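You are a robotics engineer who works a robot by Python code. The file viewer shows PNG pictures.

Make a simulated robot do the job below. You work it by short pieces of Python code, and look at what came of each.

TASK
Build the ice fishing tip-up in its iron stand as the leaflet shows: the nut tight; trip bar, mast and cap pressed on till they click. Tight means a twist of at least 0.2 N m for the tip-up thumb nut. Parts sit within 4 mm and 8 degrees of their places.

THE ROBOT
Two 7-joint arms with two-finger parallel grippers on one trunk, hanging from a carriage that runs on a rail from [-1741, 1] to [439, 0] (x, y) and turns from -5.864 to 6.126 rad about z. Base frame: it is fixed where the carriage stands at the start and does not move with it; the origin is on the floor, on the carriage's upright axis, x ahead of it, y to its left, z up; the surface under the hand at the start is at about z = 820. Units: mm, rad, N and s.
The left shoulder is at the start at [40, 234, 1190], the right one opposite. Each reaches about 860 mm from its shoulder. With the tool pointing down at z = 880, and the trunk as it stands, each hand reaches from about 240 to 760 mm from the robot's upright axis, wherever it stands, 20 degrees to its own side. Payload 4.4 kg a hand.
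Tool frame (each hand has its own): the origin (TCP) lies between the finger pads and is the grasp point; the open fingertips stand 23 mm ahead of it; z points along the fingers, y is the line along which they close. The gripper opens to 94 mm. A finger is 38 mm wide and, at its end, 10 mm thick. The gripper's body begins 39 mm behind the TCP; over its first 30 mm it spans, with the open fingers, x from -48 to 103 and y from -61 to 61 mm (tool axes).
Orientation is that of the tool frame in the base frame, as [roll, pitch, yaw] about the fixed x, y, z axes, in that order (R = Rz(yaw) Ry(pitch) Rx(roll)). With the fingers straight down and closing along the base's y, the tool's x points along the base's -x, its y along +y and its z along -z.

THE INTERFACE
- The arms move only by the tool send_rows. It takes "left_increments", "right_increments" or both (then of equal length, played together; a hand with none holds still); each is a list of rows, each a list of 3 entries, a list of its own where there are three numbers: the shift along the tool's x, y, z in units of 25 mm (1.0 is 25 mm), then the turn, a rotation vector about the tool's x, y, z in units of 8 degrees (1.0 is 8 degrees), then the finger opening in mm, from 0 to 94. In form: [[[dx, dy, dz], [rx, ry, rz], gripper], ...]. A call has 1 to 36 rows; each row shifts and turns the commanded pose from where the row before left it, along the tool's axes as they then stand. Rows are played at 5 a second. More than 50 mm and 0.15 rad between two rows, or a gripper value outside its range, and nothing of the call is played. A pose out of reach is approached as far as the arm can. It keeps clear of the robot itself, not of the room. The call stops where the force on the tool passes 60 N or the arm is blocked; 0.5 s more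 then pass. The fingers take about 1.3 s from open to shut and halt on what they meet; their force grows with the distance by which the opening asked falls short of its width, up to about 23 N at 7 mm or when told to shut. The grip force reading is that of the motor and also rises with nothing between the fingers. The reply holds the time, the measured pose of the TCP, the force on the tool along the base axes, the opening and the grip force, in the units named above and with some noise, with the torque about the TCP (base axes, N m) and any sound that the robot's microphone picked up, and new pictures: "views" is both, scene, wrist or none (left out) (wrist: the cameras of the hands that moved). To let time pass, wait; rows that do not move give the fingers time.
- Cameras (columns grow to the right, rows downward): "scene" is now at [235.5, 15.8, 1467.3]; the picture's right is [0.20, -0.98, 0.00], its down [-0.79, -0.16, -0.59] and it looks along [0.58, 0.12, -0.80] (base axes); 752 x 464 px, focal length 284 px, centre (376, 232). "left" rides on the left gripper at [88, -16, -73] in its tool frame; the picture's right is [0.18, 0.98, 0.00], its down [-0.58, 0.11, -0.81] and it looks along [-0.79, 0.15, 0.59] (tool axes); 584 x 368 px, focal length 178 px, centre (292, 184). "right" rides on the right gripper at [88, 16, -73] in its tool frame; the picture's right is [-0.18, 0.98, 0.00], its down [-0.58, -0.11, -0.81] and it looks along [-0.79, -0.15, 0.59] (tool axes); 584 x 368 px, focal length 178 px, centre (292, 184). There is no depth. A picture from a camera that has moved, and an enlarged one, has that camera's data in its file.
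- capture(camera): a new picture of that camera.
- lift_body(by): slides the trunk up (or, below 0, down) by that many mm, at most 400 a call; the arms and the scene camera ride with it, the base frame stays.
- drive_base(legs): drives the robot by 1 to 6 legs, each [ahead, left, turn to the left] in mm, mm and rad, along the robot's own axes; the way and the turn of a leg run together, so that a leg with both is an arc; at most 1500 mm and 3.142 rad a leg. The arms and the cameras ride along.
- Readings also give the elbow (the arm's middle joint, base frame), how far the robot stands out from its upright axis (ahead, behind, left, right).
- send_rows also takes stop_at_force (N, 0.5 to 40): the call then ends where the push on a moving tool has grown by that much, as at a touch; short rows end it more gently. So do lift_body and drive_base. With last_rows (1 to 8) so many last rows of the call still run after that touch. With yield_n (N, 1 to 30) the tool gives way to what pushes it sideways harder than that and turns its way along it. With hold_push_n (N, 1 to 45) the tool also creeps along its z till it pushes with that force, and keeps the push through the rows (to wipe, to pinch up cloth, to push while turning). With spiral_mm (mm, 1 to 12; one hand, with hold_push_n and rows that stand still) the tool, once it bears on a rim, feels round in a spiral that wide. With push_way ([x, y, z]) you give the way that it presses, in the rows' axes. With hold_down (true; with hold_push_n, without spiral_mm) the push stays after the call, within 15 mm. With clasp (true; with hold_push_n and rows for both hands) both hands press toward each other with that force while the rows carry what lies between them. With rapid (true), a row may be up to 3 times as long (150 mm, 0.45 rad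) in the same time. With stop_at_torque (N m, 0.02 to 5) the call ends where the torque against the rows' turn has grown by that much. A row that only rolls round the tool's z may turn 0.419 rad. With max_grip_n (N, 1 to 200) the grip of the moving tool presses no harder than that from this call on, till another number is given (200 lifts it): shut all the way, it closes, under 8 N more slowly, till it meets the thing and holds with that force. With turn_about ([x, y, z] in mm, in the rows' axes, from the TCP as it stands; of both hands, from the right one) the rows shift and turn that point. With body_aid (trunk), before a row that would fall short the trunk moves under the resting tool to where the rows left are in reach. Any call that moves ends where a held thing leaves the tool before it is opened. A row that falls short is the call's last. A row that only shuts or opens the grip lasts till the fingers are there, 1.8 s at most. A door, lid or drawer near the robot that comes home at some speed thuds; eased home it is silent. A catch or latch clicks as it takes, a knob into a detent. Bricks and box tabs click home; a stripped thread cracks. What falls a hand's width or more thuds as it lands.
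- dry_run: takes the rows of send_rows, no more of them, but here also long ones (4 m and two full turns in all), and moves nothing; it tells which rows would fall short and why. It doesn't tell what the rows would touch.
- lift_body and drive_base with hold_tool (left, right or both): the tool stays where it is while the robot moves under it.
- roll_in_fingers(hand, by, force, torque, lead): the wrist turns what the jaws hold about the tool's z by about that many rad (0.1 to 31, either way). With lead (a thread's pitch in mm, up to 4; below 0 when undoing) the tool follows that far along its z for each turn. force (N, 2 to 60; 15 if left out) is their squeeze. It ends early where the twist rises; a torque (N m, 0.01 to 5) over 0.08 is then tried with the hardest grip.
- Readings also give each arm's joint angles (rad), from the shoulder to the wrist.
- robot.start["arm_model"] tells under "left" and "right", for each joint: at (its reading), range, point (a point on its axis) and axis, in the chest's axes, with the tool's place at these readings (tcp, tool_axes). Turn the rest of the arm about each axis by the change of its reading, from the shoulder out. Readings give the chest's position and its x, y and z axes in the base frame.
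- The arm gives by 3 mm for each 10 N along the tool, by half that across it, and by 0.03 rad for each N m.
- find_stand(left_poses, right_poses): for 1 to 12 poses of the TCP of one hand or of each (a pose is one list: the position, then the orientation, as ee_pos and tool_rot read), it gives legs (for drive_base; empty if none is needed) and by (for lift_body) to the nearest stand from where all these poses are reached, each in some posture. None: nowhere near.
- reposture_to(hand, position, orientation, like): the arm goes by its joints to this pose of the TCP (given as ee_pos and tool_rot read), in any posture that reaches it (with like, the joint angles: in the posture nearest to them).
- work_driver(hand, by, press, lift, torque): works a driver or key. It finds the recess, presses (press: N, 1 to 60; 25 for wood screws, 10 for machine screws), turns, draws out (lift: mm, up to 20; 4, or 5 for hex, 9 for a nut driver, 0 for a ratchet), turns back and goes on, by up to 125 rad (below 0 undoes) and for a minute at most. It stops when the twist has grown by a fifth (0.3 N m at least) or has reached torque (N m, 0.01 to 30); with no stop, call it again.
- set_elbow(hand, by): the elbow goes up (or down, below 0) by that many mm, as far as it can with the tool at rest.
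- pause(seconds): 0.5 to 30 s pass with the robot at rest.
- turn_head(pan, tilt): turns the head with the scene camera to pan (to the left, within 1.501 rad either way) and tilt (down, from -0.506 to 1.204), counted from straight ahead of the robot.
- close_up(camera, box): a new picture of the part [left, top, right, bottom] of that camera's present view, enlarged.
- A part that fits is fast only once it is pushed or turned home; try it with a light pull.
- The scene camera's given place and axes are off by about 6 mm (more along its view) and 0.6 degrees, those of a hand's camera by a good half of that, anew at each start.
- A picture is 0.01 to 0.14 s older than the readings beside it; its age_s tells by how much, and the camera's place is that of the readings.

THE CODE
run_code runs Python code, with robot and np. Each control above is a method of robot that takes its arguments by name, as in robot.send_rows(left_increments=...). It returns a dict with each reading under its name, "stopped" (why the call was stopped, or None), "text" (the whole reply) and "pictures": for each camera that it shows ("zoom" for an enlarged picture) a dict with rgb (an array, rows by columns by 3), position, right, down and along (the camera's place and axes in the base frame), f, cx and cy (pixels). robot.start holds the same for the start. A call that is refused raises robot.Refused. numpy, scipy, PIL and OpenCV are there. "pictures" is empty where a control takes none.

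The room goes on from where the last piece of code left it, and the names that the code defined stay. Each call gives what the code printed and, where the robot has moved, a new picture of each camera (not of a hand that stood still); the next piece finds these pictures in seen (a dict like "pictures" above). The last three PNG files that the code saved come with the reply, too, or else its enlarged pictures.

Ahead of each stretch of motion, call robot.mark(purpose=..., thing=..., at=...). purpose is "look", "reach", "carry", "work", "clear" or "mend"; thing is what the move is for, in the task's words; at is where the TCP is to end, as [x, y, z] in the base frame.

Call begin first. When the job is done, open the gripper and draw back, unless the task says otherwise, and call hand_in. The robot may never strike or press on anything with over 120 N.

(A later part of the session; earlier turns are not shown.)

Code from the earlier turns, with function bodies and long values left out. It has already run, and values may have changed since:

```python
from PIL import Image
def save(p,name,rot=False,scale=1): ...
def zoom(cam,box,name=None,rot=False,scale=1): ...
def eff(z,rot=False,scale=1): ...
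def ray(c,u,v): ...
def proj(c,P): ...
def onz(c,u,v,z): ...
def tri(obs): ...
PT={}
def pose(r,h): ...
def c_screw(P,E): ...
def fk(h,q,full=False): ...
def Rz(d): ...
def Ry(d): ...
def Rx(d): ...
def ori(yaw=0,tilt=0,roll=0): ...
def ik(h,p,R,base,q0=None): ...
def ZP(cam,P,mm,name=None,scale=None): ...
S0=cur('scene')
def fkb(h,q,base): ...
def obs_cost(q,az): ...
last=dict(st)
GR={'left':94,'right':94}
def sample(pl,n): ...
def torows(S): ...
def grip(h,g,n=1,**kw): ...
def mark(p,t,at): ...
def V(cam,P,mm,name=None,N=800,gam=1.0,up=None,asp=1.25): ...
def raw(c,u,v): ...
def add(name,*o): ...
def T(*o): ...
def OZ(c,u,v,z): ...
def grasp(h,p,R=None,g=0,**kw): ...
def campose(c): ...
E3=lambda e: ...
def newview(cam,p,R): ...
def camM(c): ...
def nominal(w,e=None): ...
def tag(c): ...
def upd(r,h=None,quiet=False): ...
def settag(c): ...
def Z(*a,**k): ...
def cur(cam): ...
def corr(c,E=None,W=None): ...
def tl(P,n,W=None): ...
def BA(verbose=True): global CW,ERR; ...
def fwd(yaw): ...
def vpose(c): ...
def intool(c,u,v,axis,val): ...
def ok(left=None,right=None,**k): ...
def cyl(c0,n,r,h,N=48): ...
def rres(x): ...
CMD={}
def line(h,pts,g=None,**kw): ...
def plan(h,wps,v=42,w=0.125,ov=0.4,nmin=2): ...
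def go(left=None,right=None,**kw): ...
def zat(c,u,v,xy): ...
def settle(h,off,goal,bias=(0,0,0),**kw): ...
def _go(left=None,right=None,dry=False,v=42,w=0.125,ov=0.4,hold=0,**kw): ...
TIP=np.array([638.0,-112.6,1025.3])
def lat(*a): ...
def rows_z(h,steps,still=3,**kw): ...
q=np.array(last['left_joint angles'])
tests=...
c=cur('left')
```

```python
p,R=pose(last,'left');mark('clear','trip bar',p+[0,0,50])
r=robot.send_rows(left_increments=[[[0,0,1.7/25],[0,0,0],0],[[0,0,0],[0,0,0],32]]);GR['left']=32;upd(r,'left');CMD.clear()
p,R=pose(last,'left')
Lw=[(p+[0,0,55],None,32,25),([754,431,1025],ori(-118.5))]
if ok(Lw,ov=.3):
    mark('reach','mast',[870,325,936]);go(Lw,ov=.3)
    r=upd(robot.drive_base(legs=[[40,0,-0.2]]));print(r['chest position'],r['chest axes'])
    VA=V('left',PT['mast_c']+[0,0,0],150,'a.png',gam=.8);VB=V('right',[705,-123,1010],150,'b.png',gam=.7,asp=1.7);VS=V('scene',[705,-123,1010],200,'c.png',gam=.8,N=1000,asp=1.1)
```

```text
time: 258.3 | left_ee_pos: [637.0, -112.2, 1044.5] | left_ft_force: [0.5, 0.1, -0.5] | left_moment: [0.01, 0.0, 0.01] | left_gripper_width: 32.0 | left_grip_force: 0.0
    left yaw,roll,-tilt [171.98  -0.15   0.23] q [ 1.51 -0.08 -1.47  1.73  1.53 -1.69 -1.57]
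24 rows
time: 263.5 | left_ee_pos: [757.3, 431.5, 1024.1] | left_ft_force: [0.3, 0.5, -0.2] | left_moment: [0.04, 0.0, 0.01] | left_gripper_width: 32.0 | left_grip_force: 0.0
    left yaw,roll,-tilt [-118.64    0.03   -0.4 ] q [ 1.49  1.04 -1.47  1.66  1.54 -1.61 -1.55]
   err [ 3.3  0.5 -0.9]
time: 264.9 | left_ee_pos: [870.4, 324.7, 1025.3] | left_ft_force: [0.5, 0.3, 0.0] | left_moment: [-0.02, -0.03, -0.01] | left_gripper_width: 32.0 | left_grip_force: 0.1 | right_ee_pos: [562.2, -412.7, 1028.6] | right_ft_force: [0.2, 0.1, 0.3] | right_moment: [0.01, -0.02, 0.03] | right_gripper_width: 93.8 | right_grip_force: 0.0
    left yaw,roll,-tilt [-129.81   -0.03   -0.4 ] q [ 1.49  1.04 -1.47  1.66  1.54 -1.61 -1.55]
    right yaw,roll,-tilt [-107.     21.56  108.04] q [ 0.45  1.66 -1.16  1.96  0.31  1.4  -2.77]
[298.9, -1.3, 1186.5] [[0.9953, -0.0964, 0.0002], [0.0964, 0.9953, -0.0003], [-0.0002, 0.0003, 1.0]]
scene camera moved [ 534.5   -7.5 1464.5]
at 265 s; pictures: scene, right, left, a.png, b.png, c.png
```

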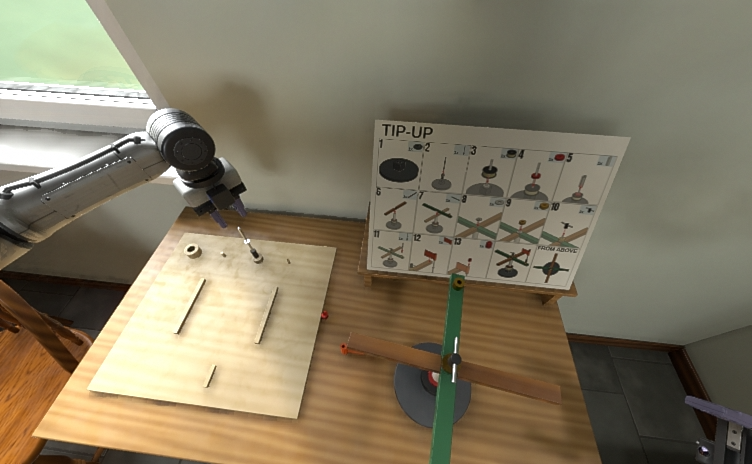

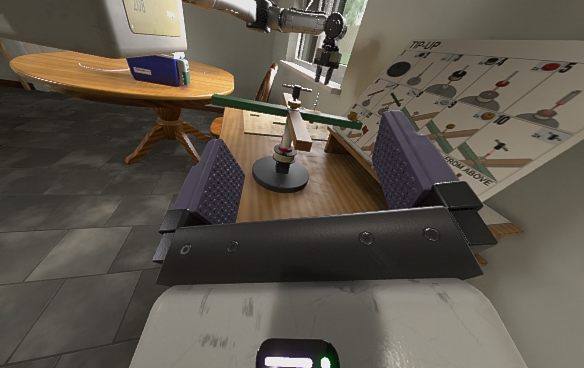

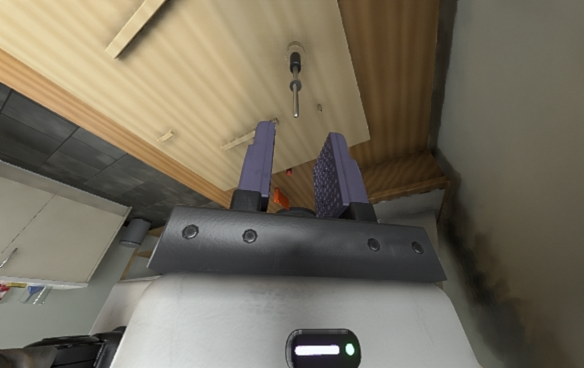

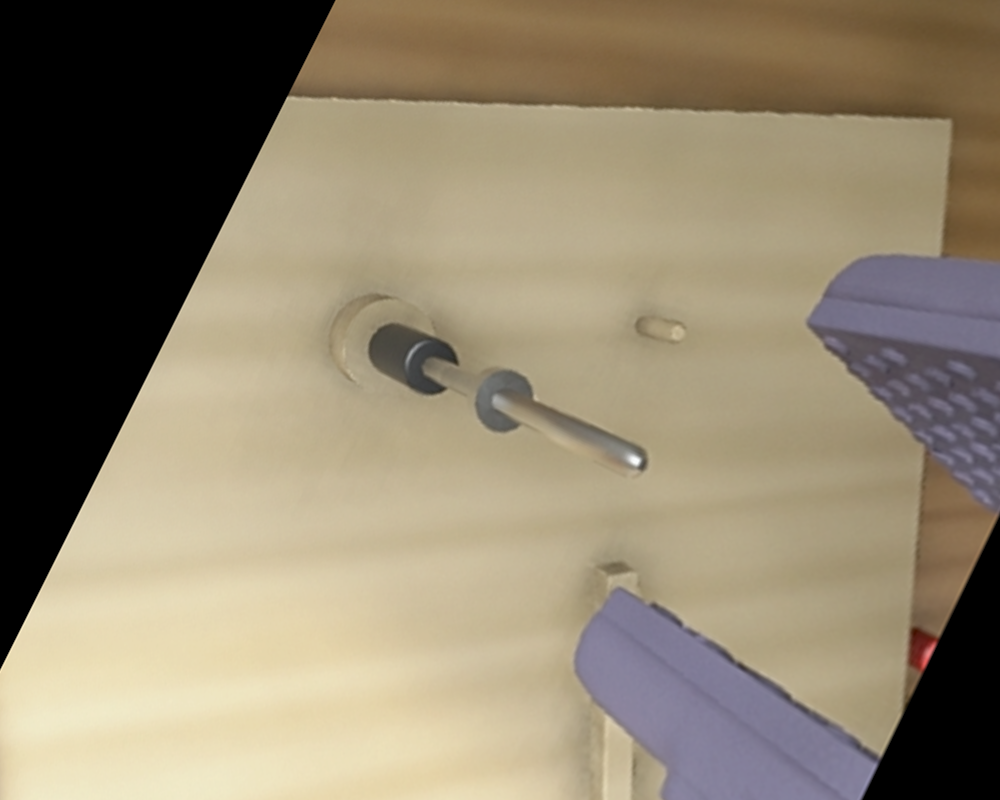

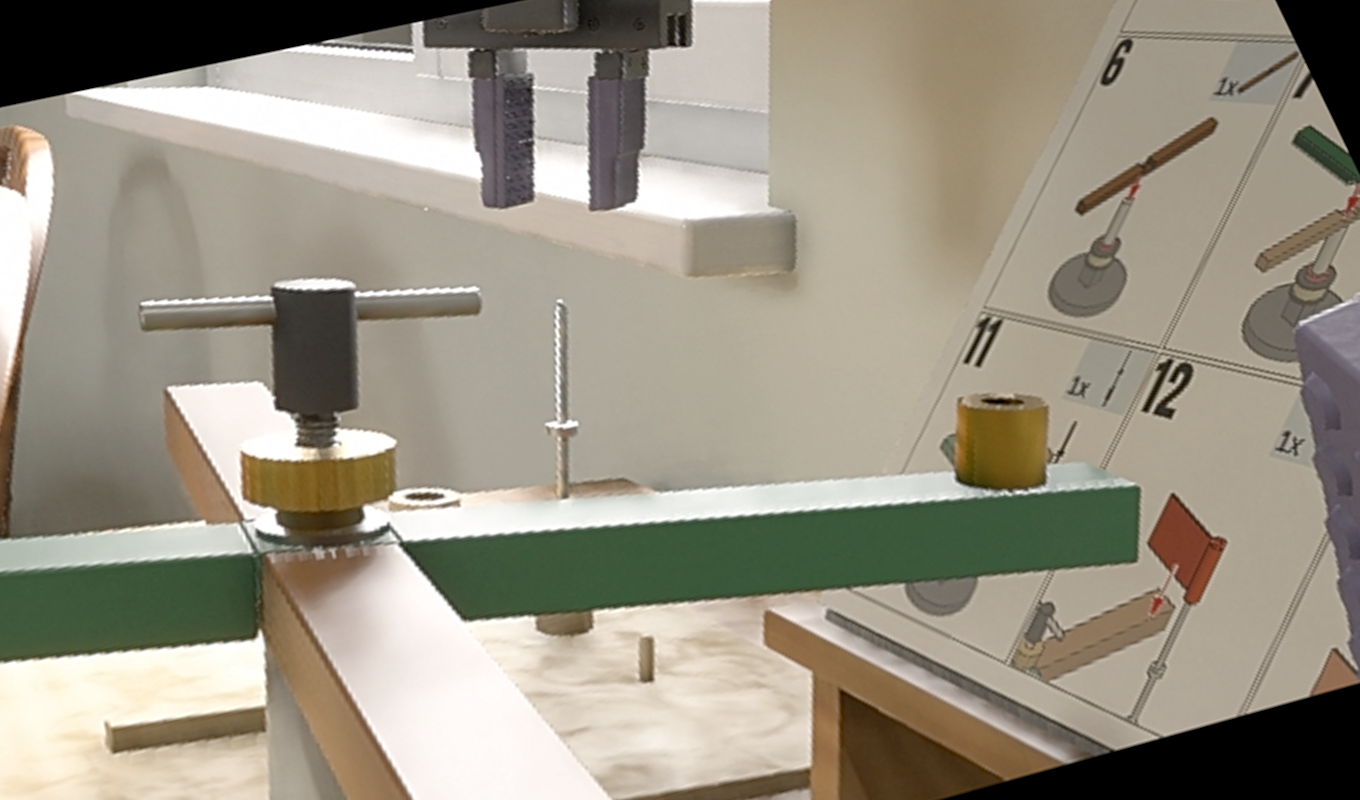

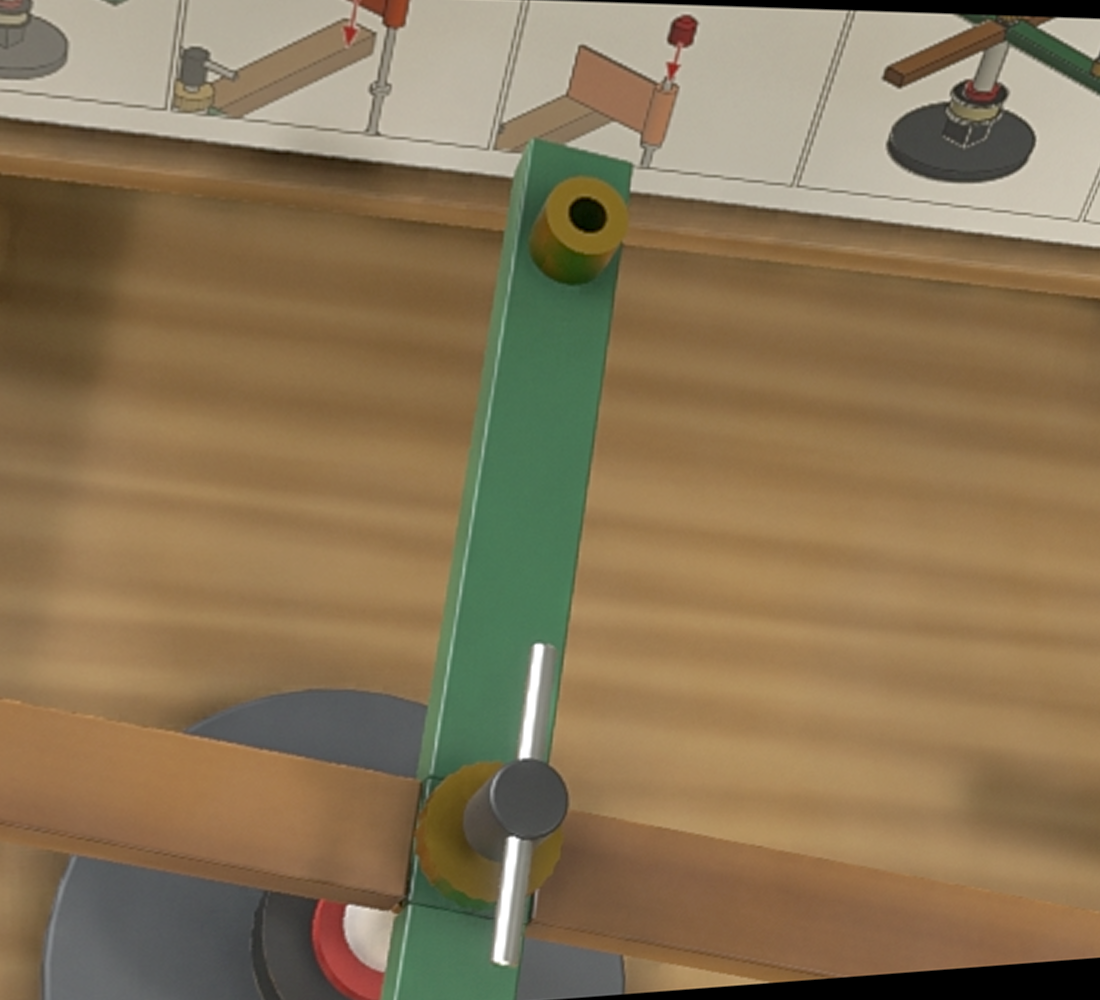

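```python
SOCK,e=T((VS,588,214),(VB,1002,400.5));hub,e2=T((VS,529,798),(VB,314,285));print(SOCK,e,hub,e2)
dd=OZ(VS,543,646,hub[2]-4)-OZ(VS,503,963,hub[2]-4);print('trip bar',np.degrees(np.arctan2(dd[1],dd[0])))
dd=OZ(VS,533,140,990)-OZ(VS,398,998,990);YG=np.degrees(np.arctan2(dd[1],dd[0]));print('green',YG)
p,R=pose(last,'left');mc=OZ(VA,505,401,912.6);mt=OZ(VA,641,461,962.4);print(mc,mt,T((VA,641,461),(VB,560.5,300)))
gm=np.r_[(mc+mt)[:2]/2,936.8];d=gm-p;print(d)
go([(gm,ori(-129.8),22,22)])
VA=V('left',PT['mast_c']+[0,0,10],70,'a.png',gam=.7);VB=V('right',PT['mast_c']+[0,0,10],110,'b.png',gam=.7)
```

```text
[ 771.29 -132.11 1006.24] [0.24 0.24] [ 638.1  -112.92 1034.35] [0.09 0.09]
trip bar -6.995573895061151
green -7.913716798596672
[869.32 323.32 912.6 ] [869.65 323.1  962.4 ] (array([869.69, 324.39, 964.23]), array([0.55, 0.55]))
[ -0.91  -1.49 -88.5 ]
7 rows
time: 266.7 | left_ee_pos: [868.9, 323.1, 936.2] | left_ft_force: [-0.7, -0.1, 0.2] | left_moment: [0.01, 0.0, 0.02] | left_gripper_width: 22.2 | left_grip_force: 0.1
    left yaw,roll,-tilt [-129.92    0.26    0.11] q [ 1.34  1.03 -1.5   1.64  1.45 -1.45 -1.55]
   err [-0.59 -0.11 -0.6 ]
at 267 s; pictures: scene, left, a.png, b.png
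```

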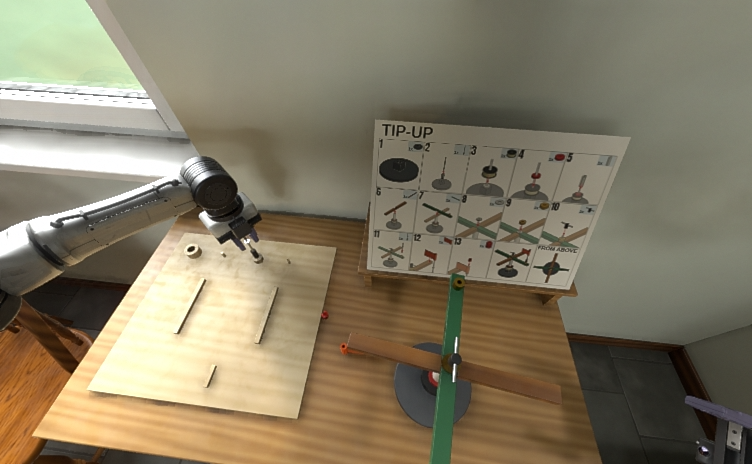

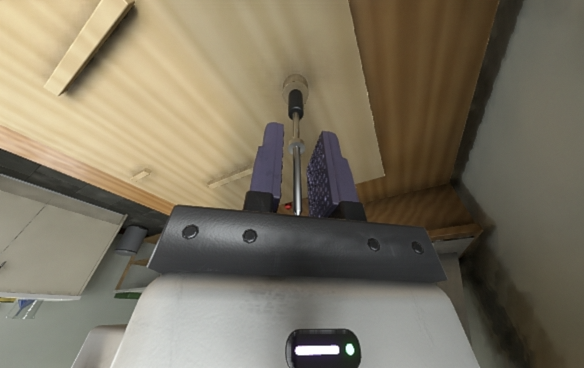

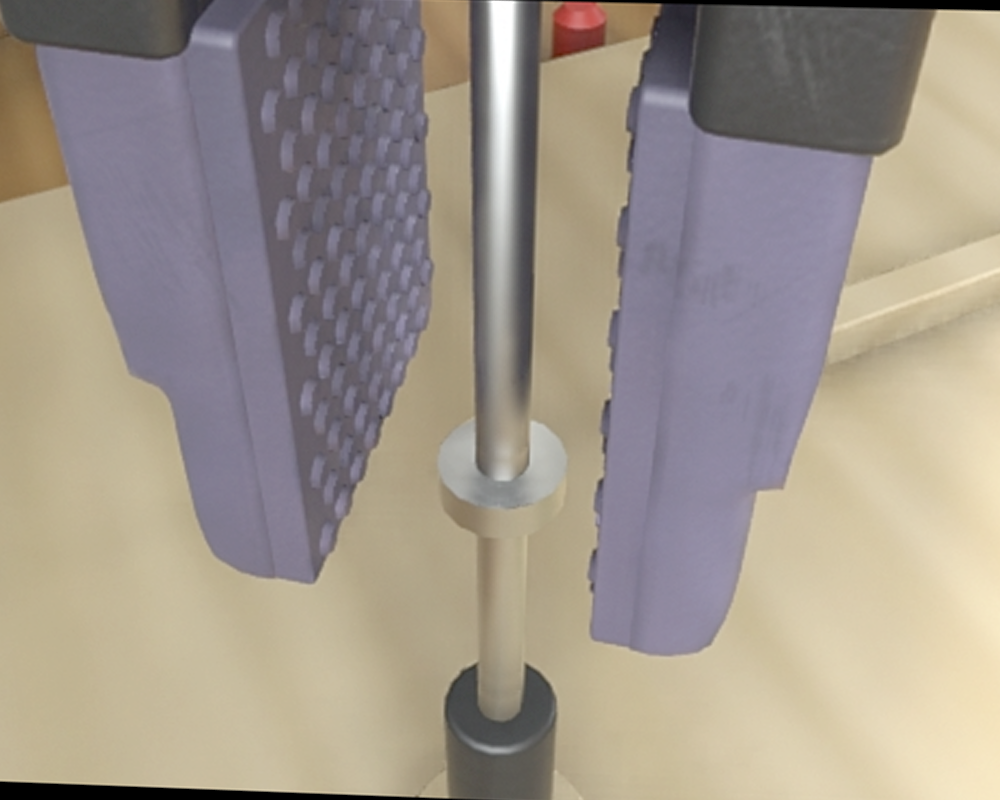

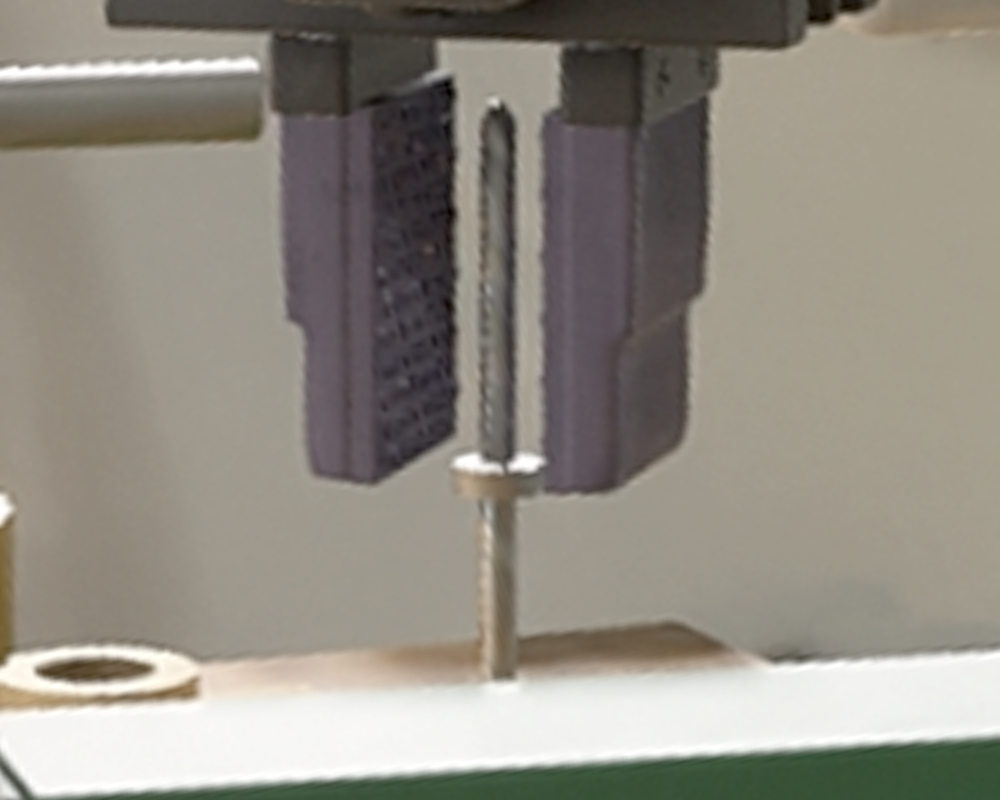

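```python
p,R=pose(last,'left');grasp('left',p+[0,0,1.3])
VA=V('left',PT['mast_c']+[0,0,-15],100,'a.png',gam=.7)
p,R=pose(last,'left');off=np.array([0,0,109.5]);Rt=ori(-130);tgt=SOCK+[0,0,8]-Rt@off
Lw=[(p+[0,0,70],None,0,25),([790,150,tgt[2]+20],Rt),(tgt+[0,0,22],),(tgt,None,None,18)]
for a in sample(plan('left',Lw,ov=.4),10): print(a[0]+a[1]@off,a[0]+a[1]@[118,-16,-78])
if 3<last['left_gripper_width']<6 and ok(Lw,ov=.4):
    mark('carry','mast',tgt);go(Lw,ov=.4,v=38)
    VA=V('left',SOCK+[0,0,15],60,'a.png',gam=.7);VB=V('right',SOCK+[0,0,35],110,'b.png',gam=.7);VS=V('scene',SOCK+[0,0,20],70,'c.png',gam=.7)
```

```text
time: 267.4 | left_ee_pos: [868.7, 324.0, 936.6] | left_ft_force: [-0.1, -0.2, 0.6] | left_mean force: [-0.04, 0.09, 0.12] | left_moment: [-0.01, -0.01, -0.02] | left_gripper_width: 4.5 | left_grip_force: 22.4
    left yaw,roll,-tilt [-129.92    0.26    0.11] q [ 1.34  1.03 -1.5   1.64  1.45 -1.45 -1.55]
[869.23 323.85 827.1 ] [ 931.78  424.87 1014.76]
[869.23 323.85 853.02] [ 931.78  424.87 1040.68]
[865.93 316.61 897.14] [ 928.53  417.62 1084.8 ]
[847.11 275.32 935.38] [ 909.96  376.25 1123.  ]
[820.97 217.96 980.63] [ 884.16  318.78 1168.19]
[ 796.86  145.72 1019.93] [ 860.34  246.43 1207.44]
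[ 784.18   62.19 1034.86] [ 847.77  162.87 1222.36]
[ 778.73  -19.95 1035.45] [ 842.32   80.73 1222.95]
[ 773.88  -93.03 1035.96] [ 837.48    7.65 1223.46]
[ 771.37 -131.01 1032.44] [ 834.96  -30.33 1219.94]
[ 771.29 -132.11 1014.24] [ 834.89  -31.43 1201.74]
22 rows
time: 272.3 | left_ee_pos: [773.0, -133.0, 1123.9] | left_ft_force: [0.5, -0.1, 0.4] | left_moment: [0.02, 0.03, 0.0] | left_gripper_width: 4.4 | left_grip_force: 22.7
    left yaw,roll,-tilt [-129.98   -0.21   -0.23] q [ 1.7   0.07 -1.45  1.49  1.69 -1.71 -0.73]
   err [ 1.71 -0.89  0.16]
at 272 s; pictures: scene, left, a.png, b.png, c.png
```

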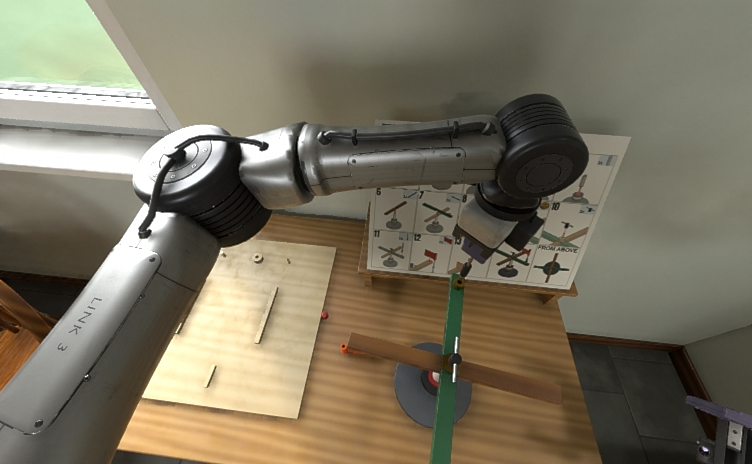

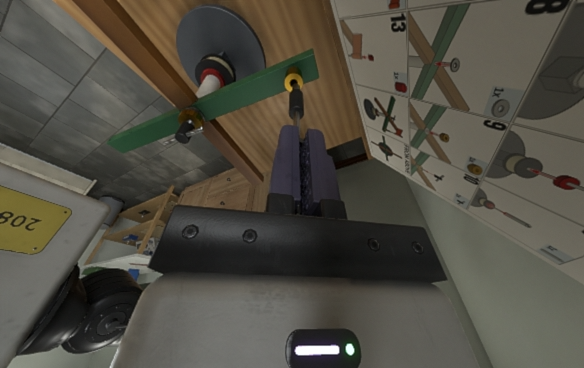

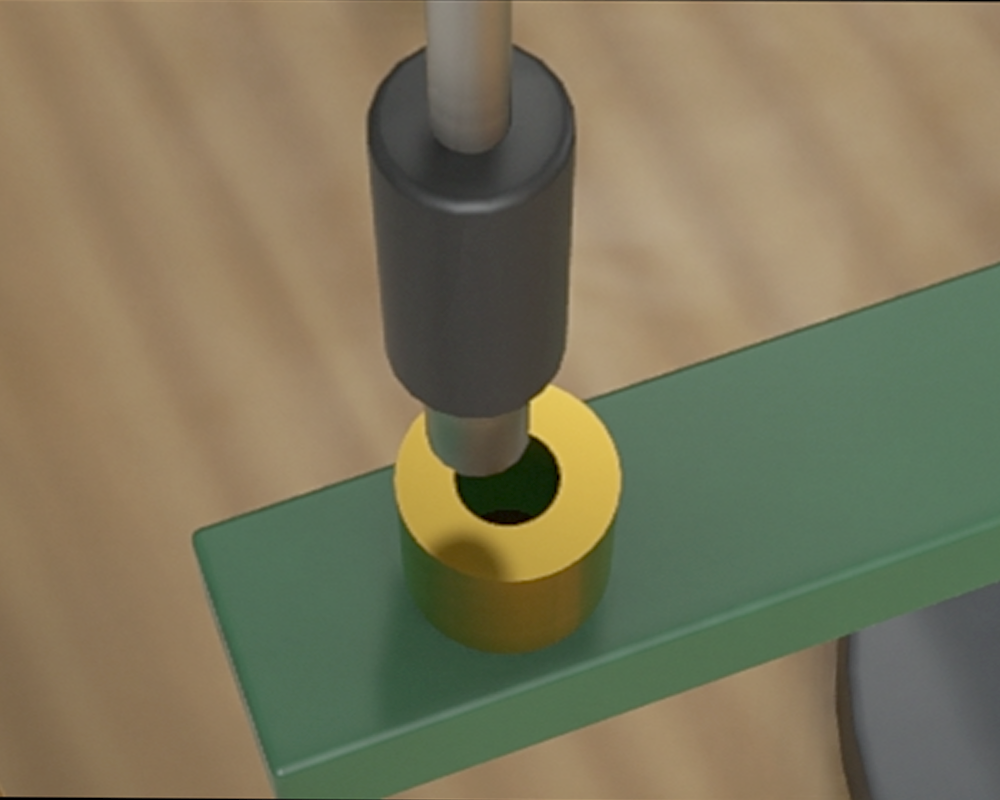

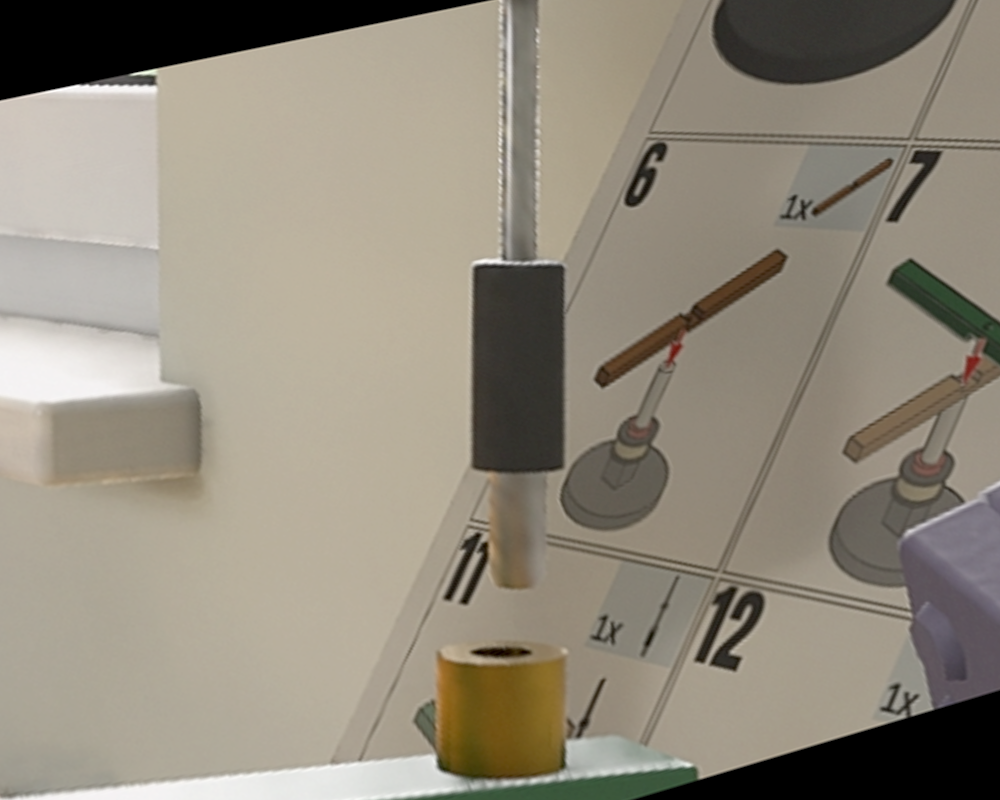

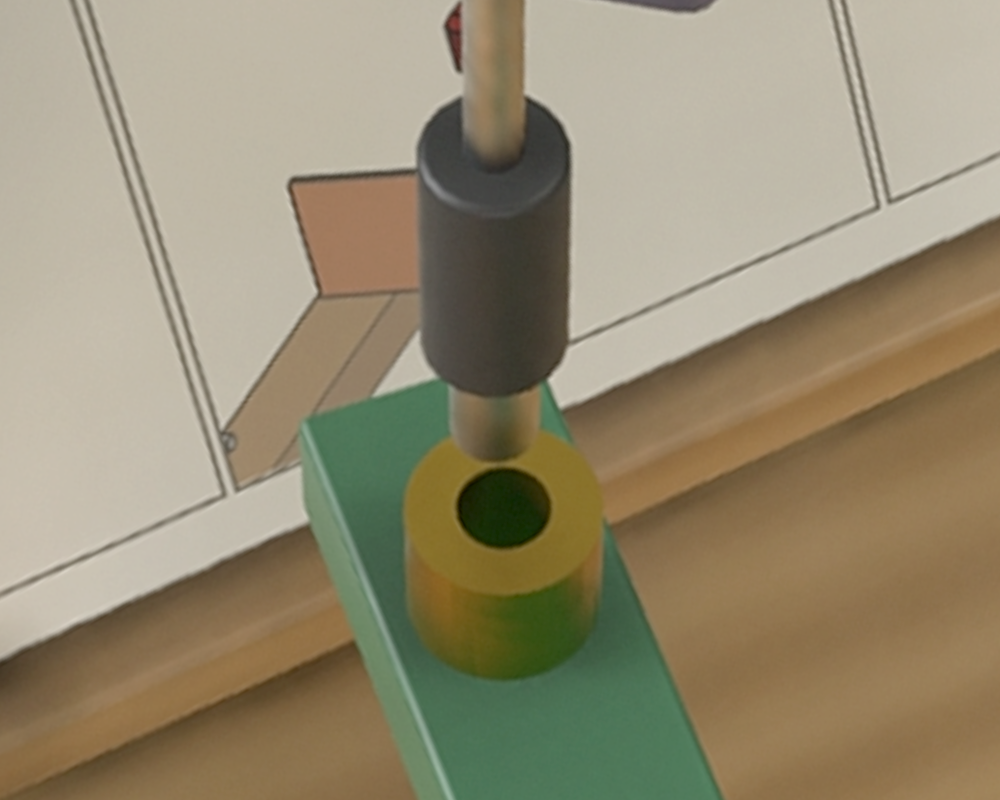

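```python
d=lat((VA,(508-477)*1.04),(VB,501-517),(VS,504-494.5));print(d)
line('left',[(d+[0,0,-6.8],2.5)])
VA=V('left',SOCK+[0,0,3],45,'a.png',gam=.7);VB=V('right',SOCK+[0,0,5],60,'b.png',gam=.7);VS=V('scene',SOCK+[0,0,3],55,'c.png',gam=.7)
```

```text
[-2.49  0.35  0.  ]
time: 273.2 | left_ee_pos: [770.1, -134.3, 1116.9] | left_ft_force: [0.3, -0.4, 0.4] | left_moment: [0.02, -0.04, 0.0] | left_gripper_width: 4.4 | left_grip_force: 23.1
    left yaw,roll,-tilt [-129.98   -0.21   -0.11] q [ 1.68  0.07 -1.45  1.5   1.68 -1.71 -0.72]
   moved [-2.9 -1.3 -7. ] stopped: None
at 273 s; pictures: scene, left, a.png, b.png, c.png
```

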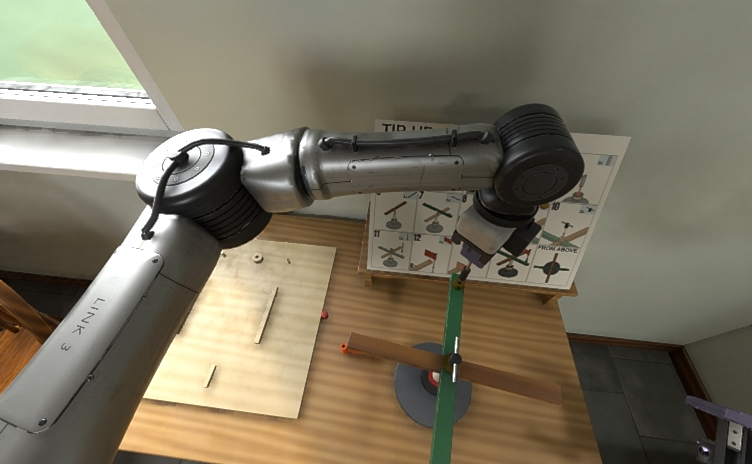

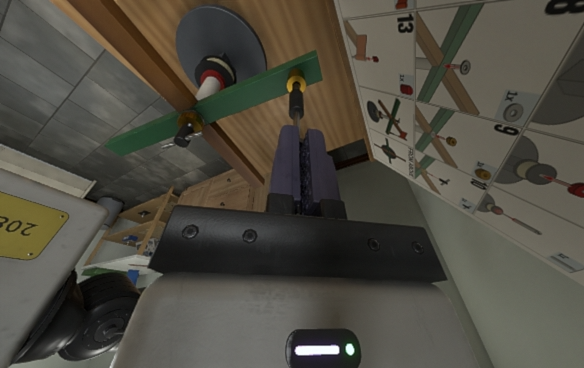

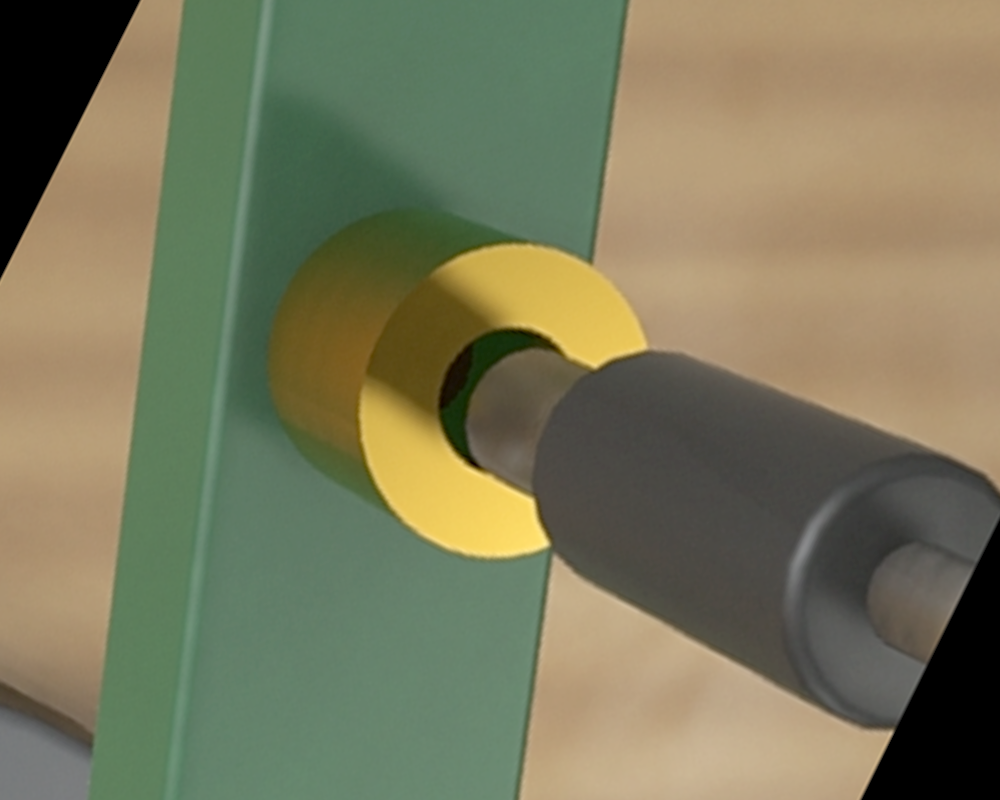

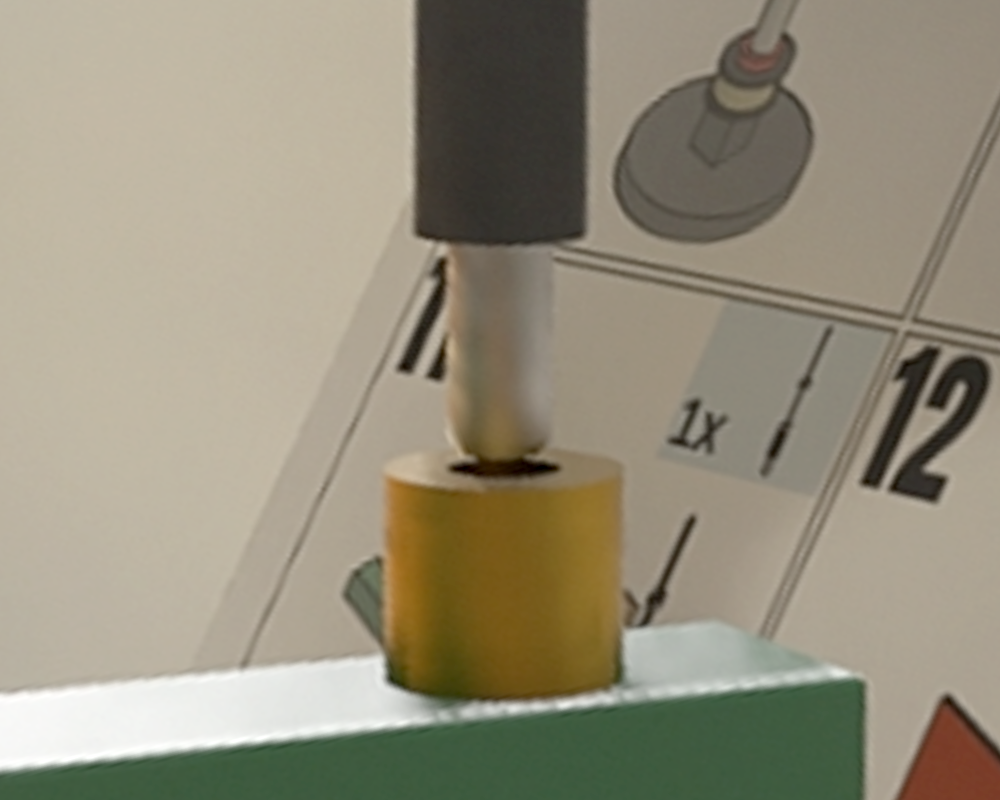

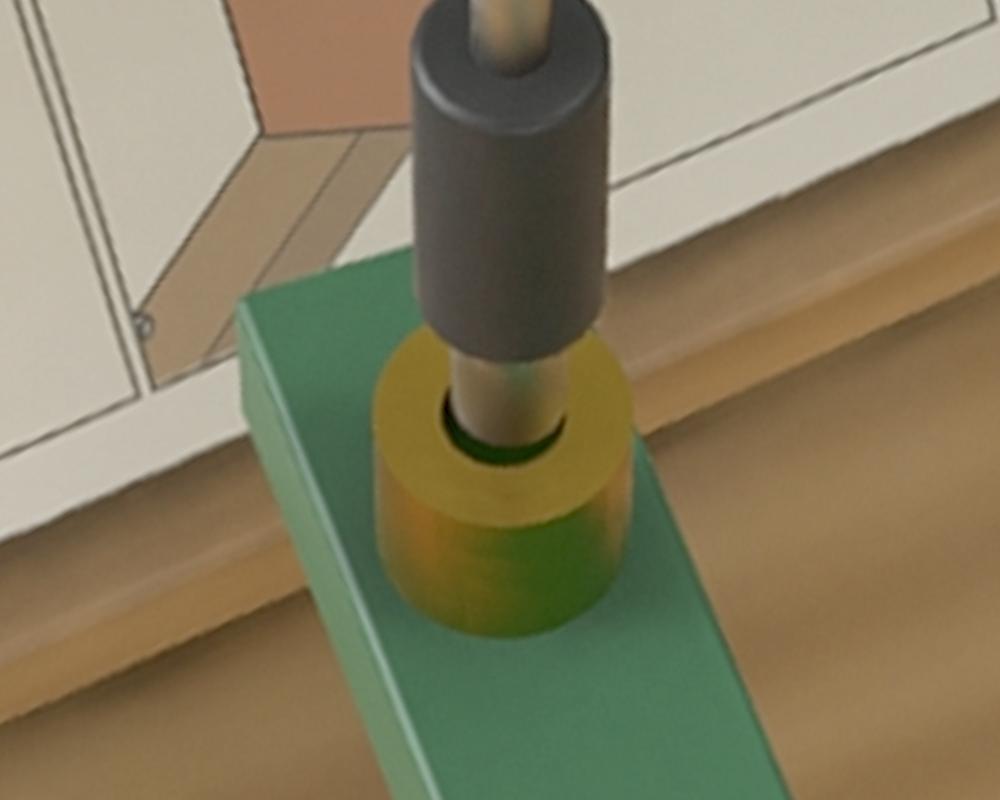

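```python
d=lat((VB,504-499),(VS,504-509));print(d)
VC0=V('right',[690,-120,920],260,None,gam=.7)
p,R=pose(last,'left');mark('work','mast',p+d+[0,0,-18])
r=line('left',[(d+[0,0,-1],1),(d+[0,0,-11],2.5),(d+[0,0,-23.5],1.2)],stop_at_force=14)
VB=V('right',SOCK+[0,0,5],60,'b.png',gam=.7);VC=V('right',[690,-120,920],260,None,gam=.7);Image.fromarray(np.hstack([VC0['rgb'][:,100:900],VC['rgb'][:,100:900]])).save('c.png')
```

```text
[0.53 0.11 0.  ]
time: 276.9 | left_ee_pos: [772.4, -133.6, 1096.4] | left_ft_force: [2.0, 1.0, 6.1] | left_moment: [0.1, -0.04, 0.02] | left_gripper_width: 4.4 | left_grip_force: 23.1 | heard: snap
    left yaw,roll,-tilt [-129.81   -0.03    0.  ] q [ 1.65  0.07 -1.47  1.51  1.65 -1.68 -0.72]
   moved [  2.3   0.7 -20.5] stopped: None
at 277 s; pictures: scene, left, b.png, c.png
```

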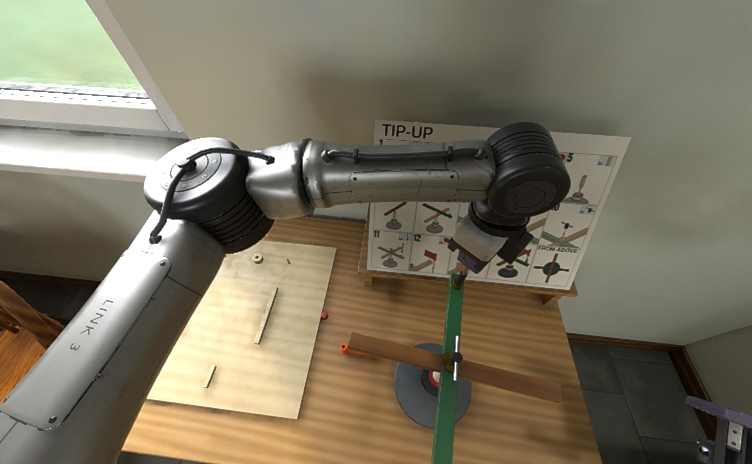

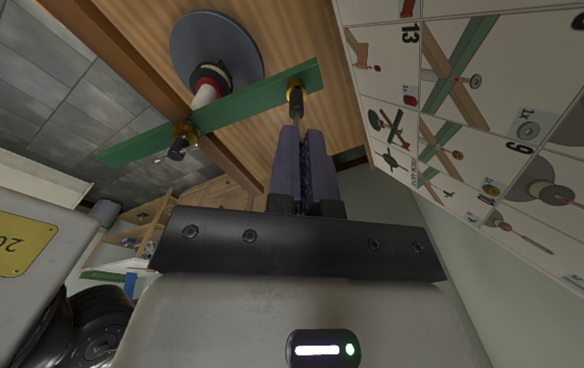

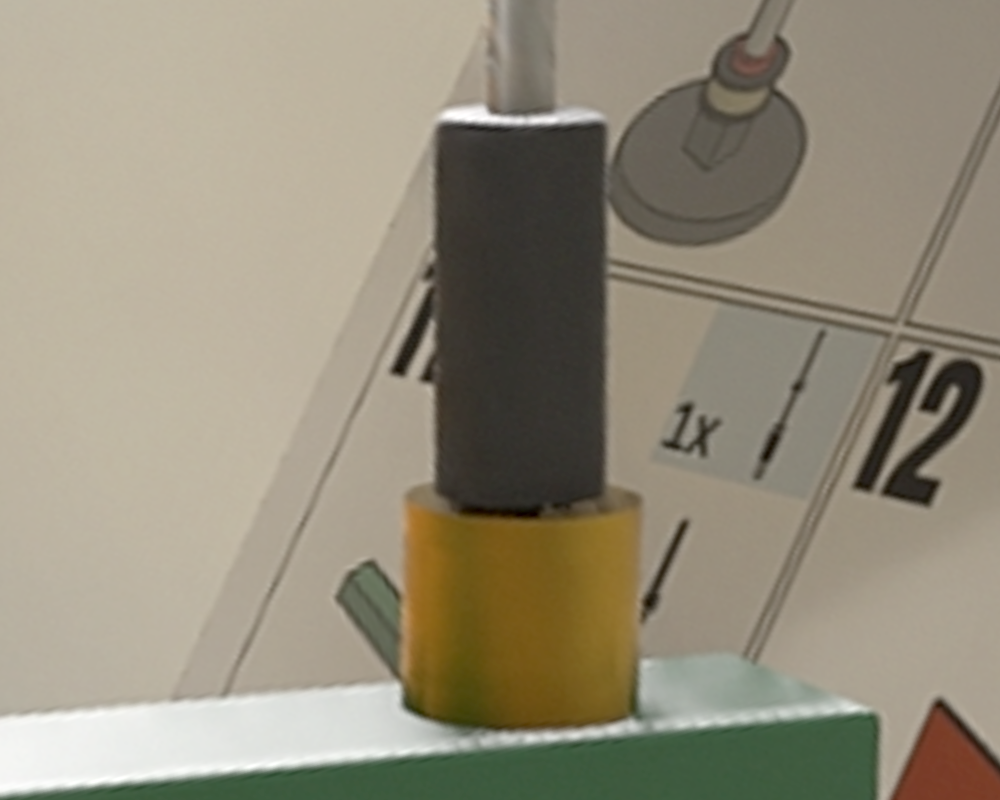

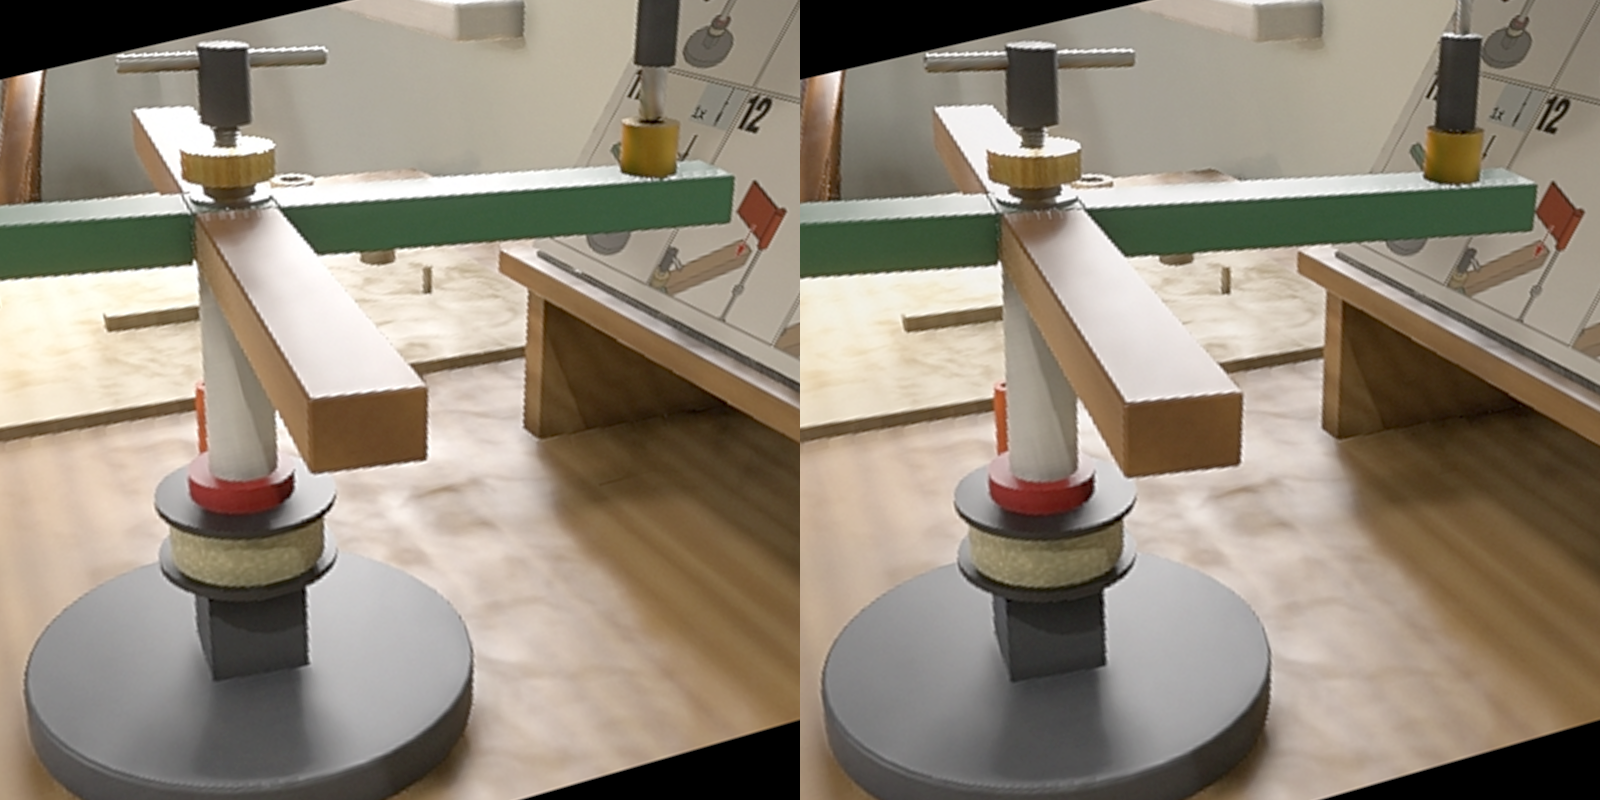

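```python
r=rows_z('left',[3,3,2,1])
VB=V('right',SOCK+[0,0,5],60,'b.png',gam=.7)
```

```text
time: 278.4 | left_ee_pos: [770.8, -132.3, 1099.6] | left_ft_force: [-3.0, 0.5, -5.4] | left_mean force: [-2.3, 0.23, -5.25] | left_moment: [-0.01, -0.1, 0.0] | left_gripper_width: 4.4 | left_grip_force: 23.1
    left yaw,roll,-tilt [-129.92   -0.03   -0.06] q [ 1.66  0.07 -1.46  1.52  1.66 -1.69 -0.72]
at 278 s; pictures: scene, left, b.png
```

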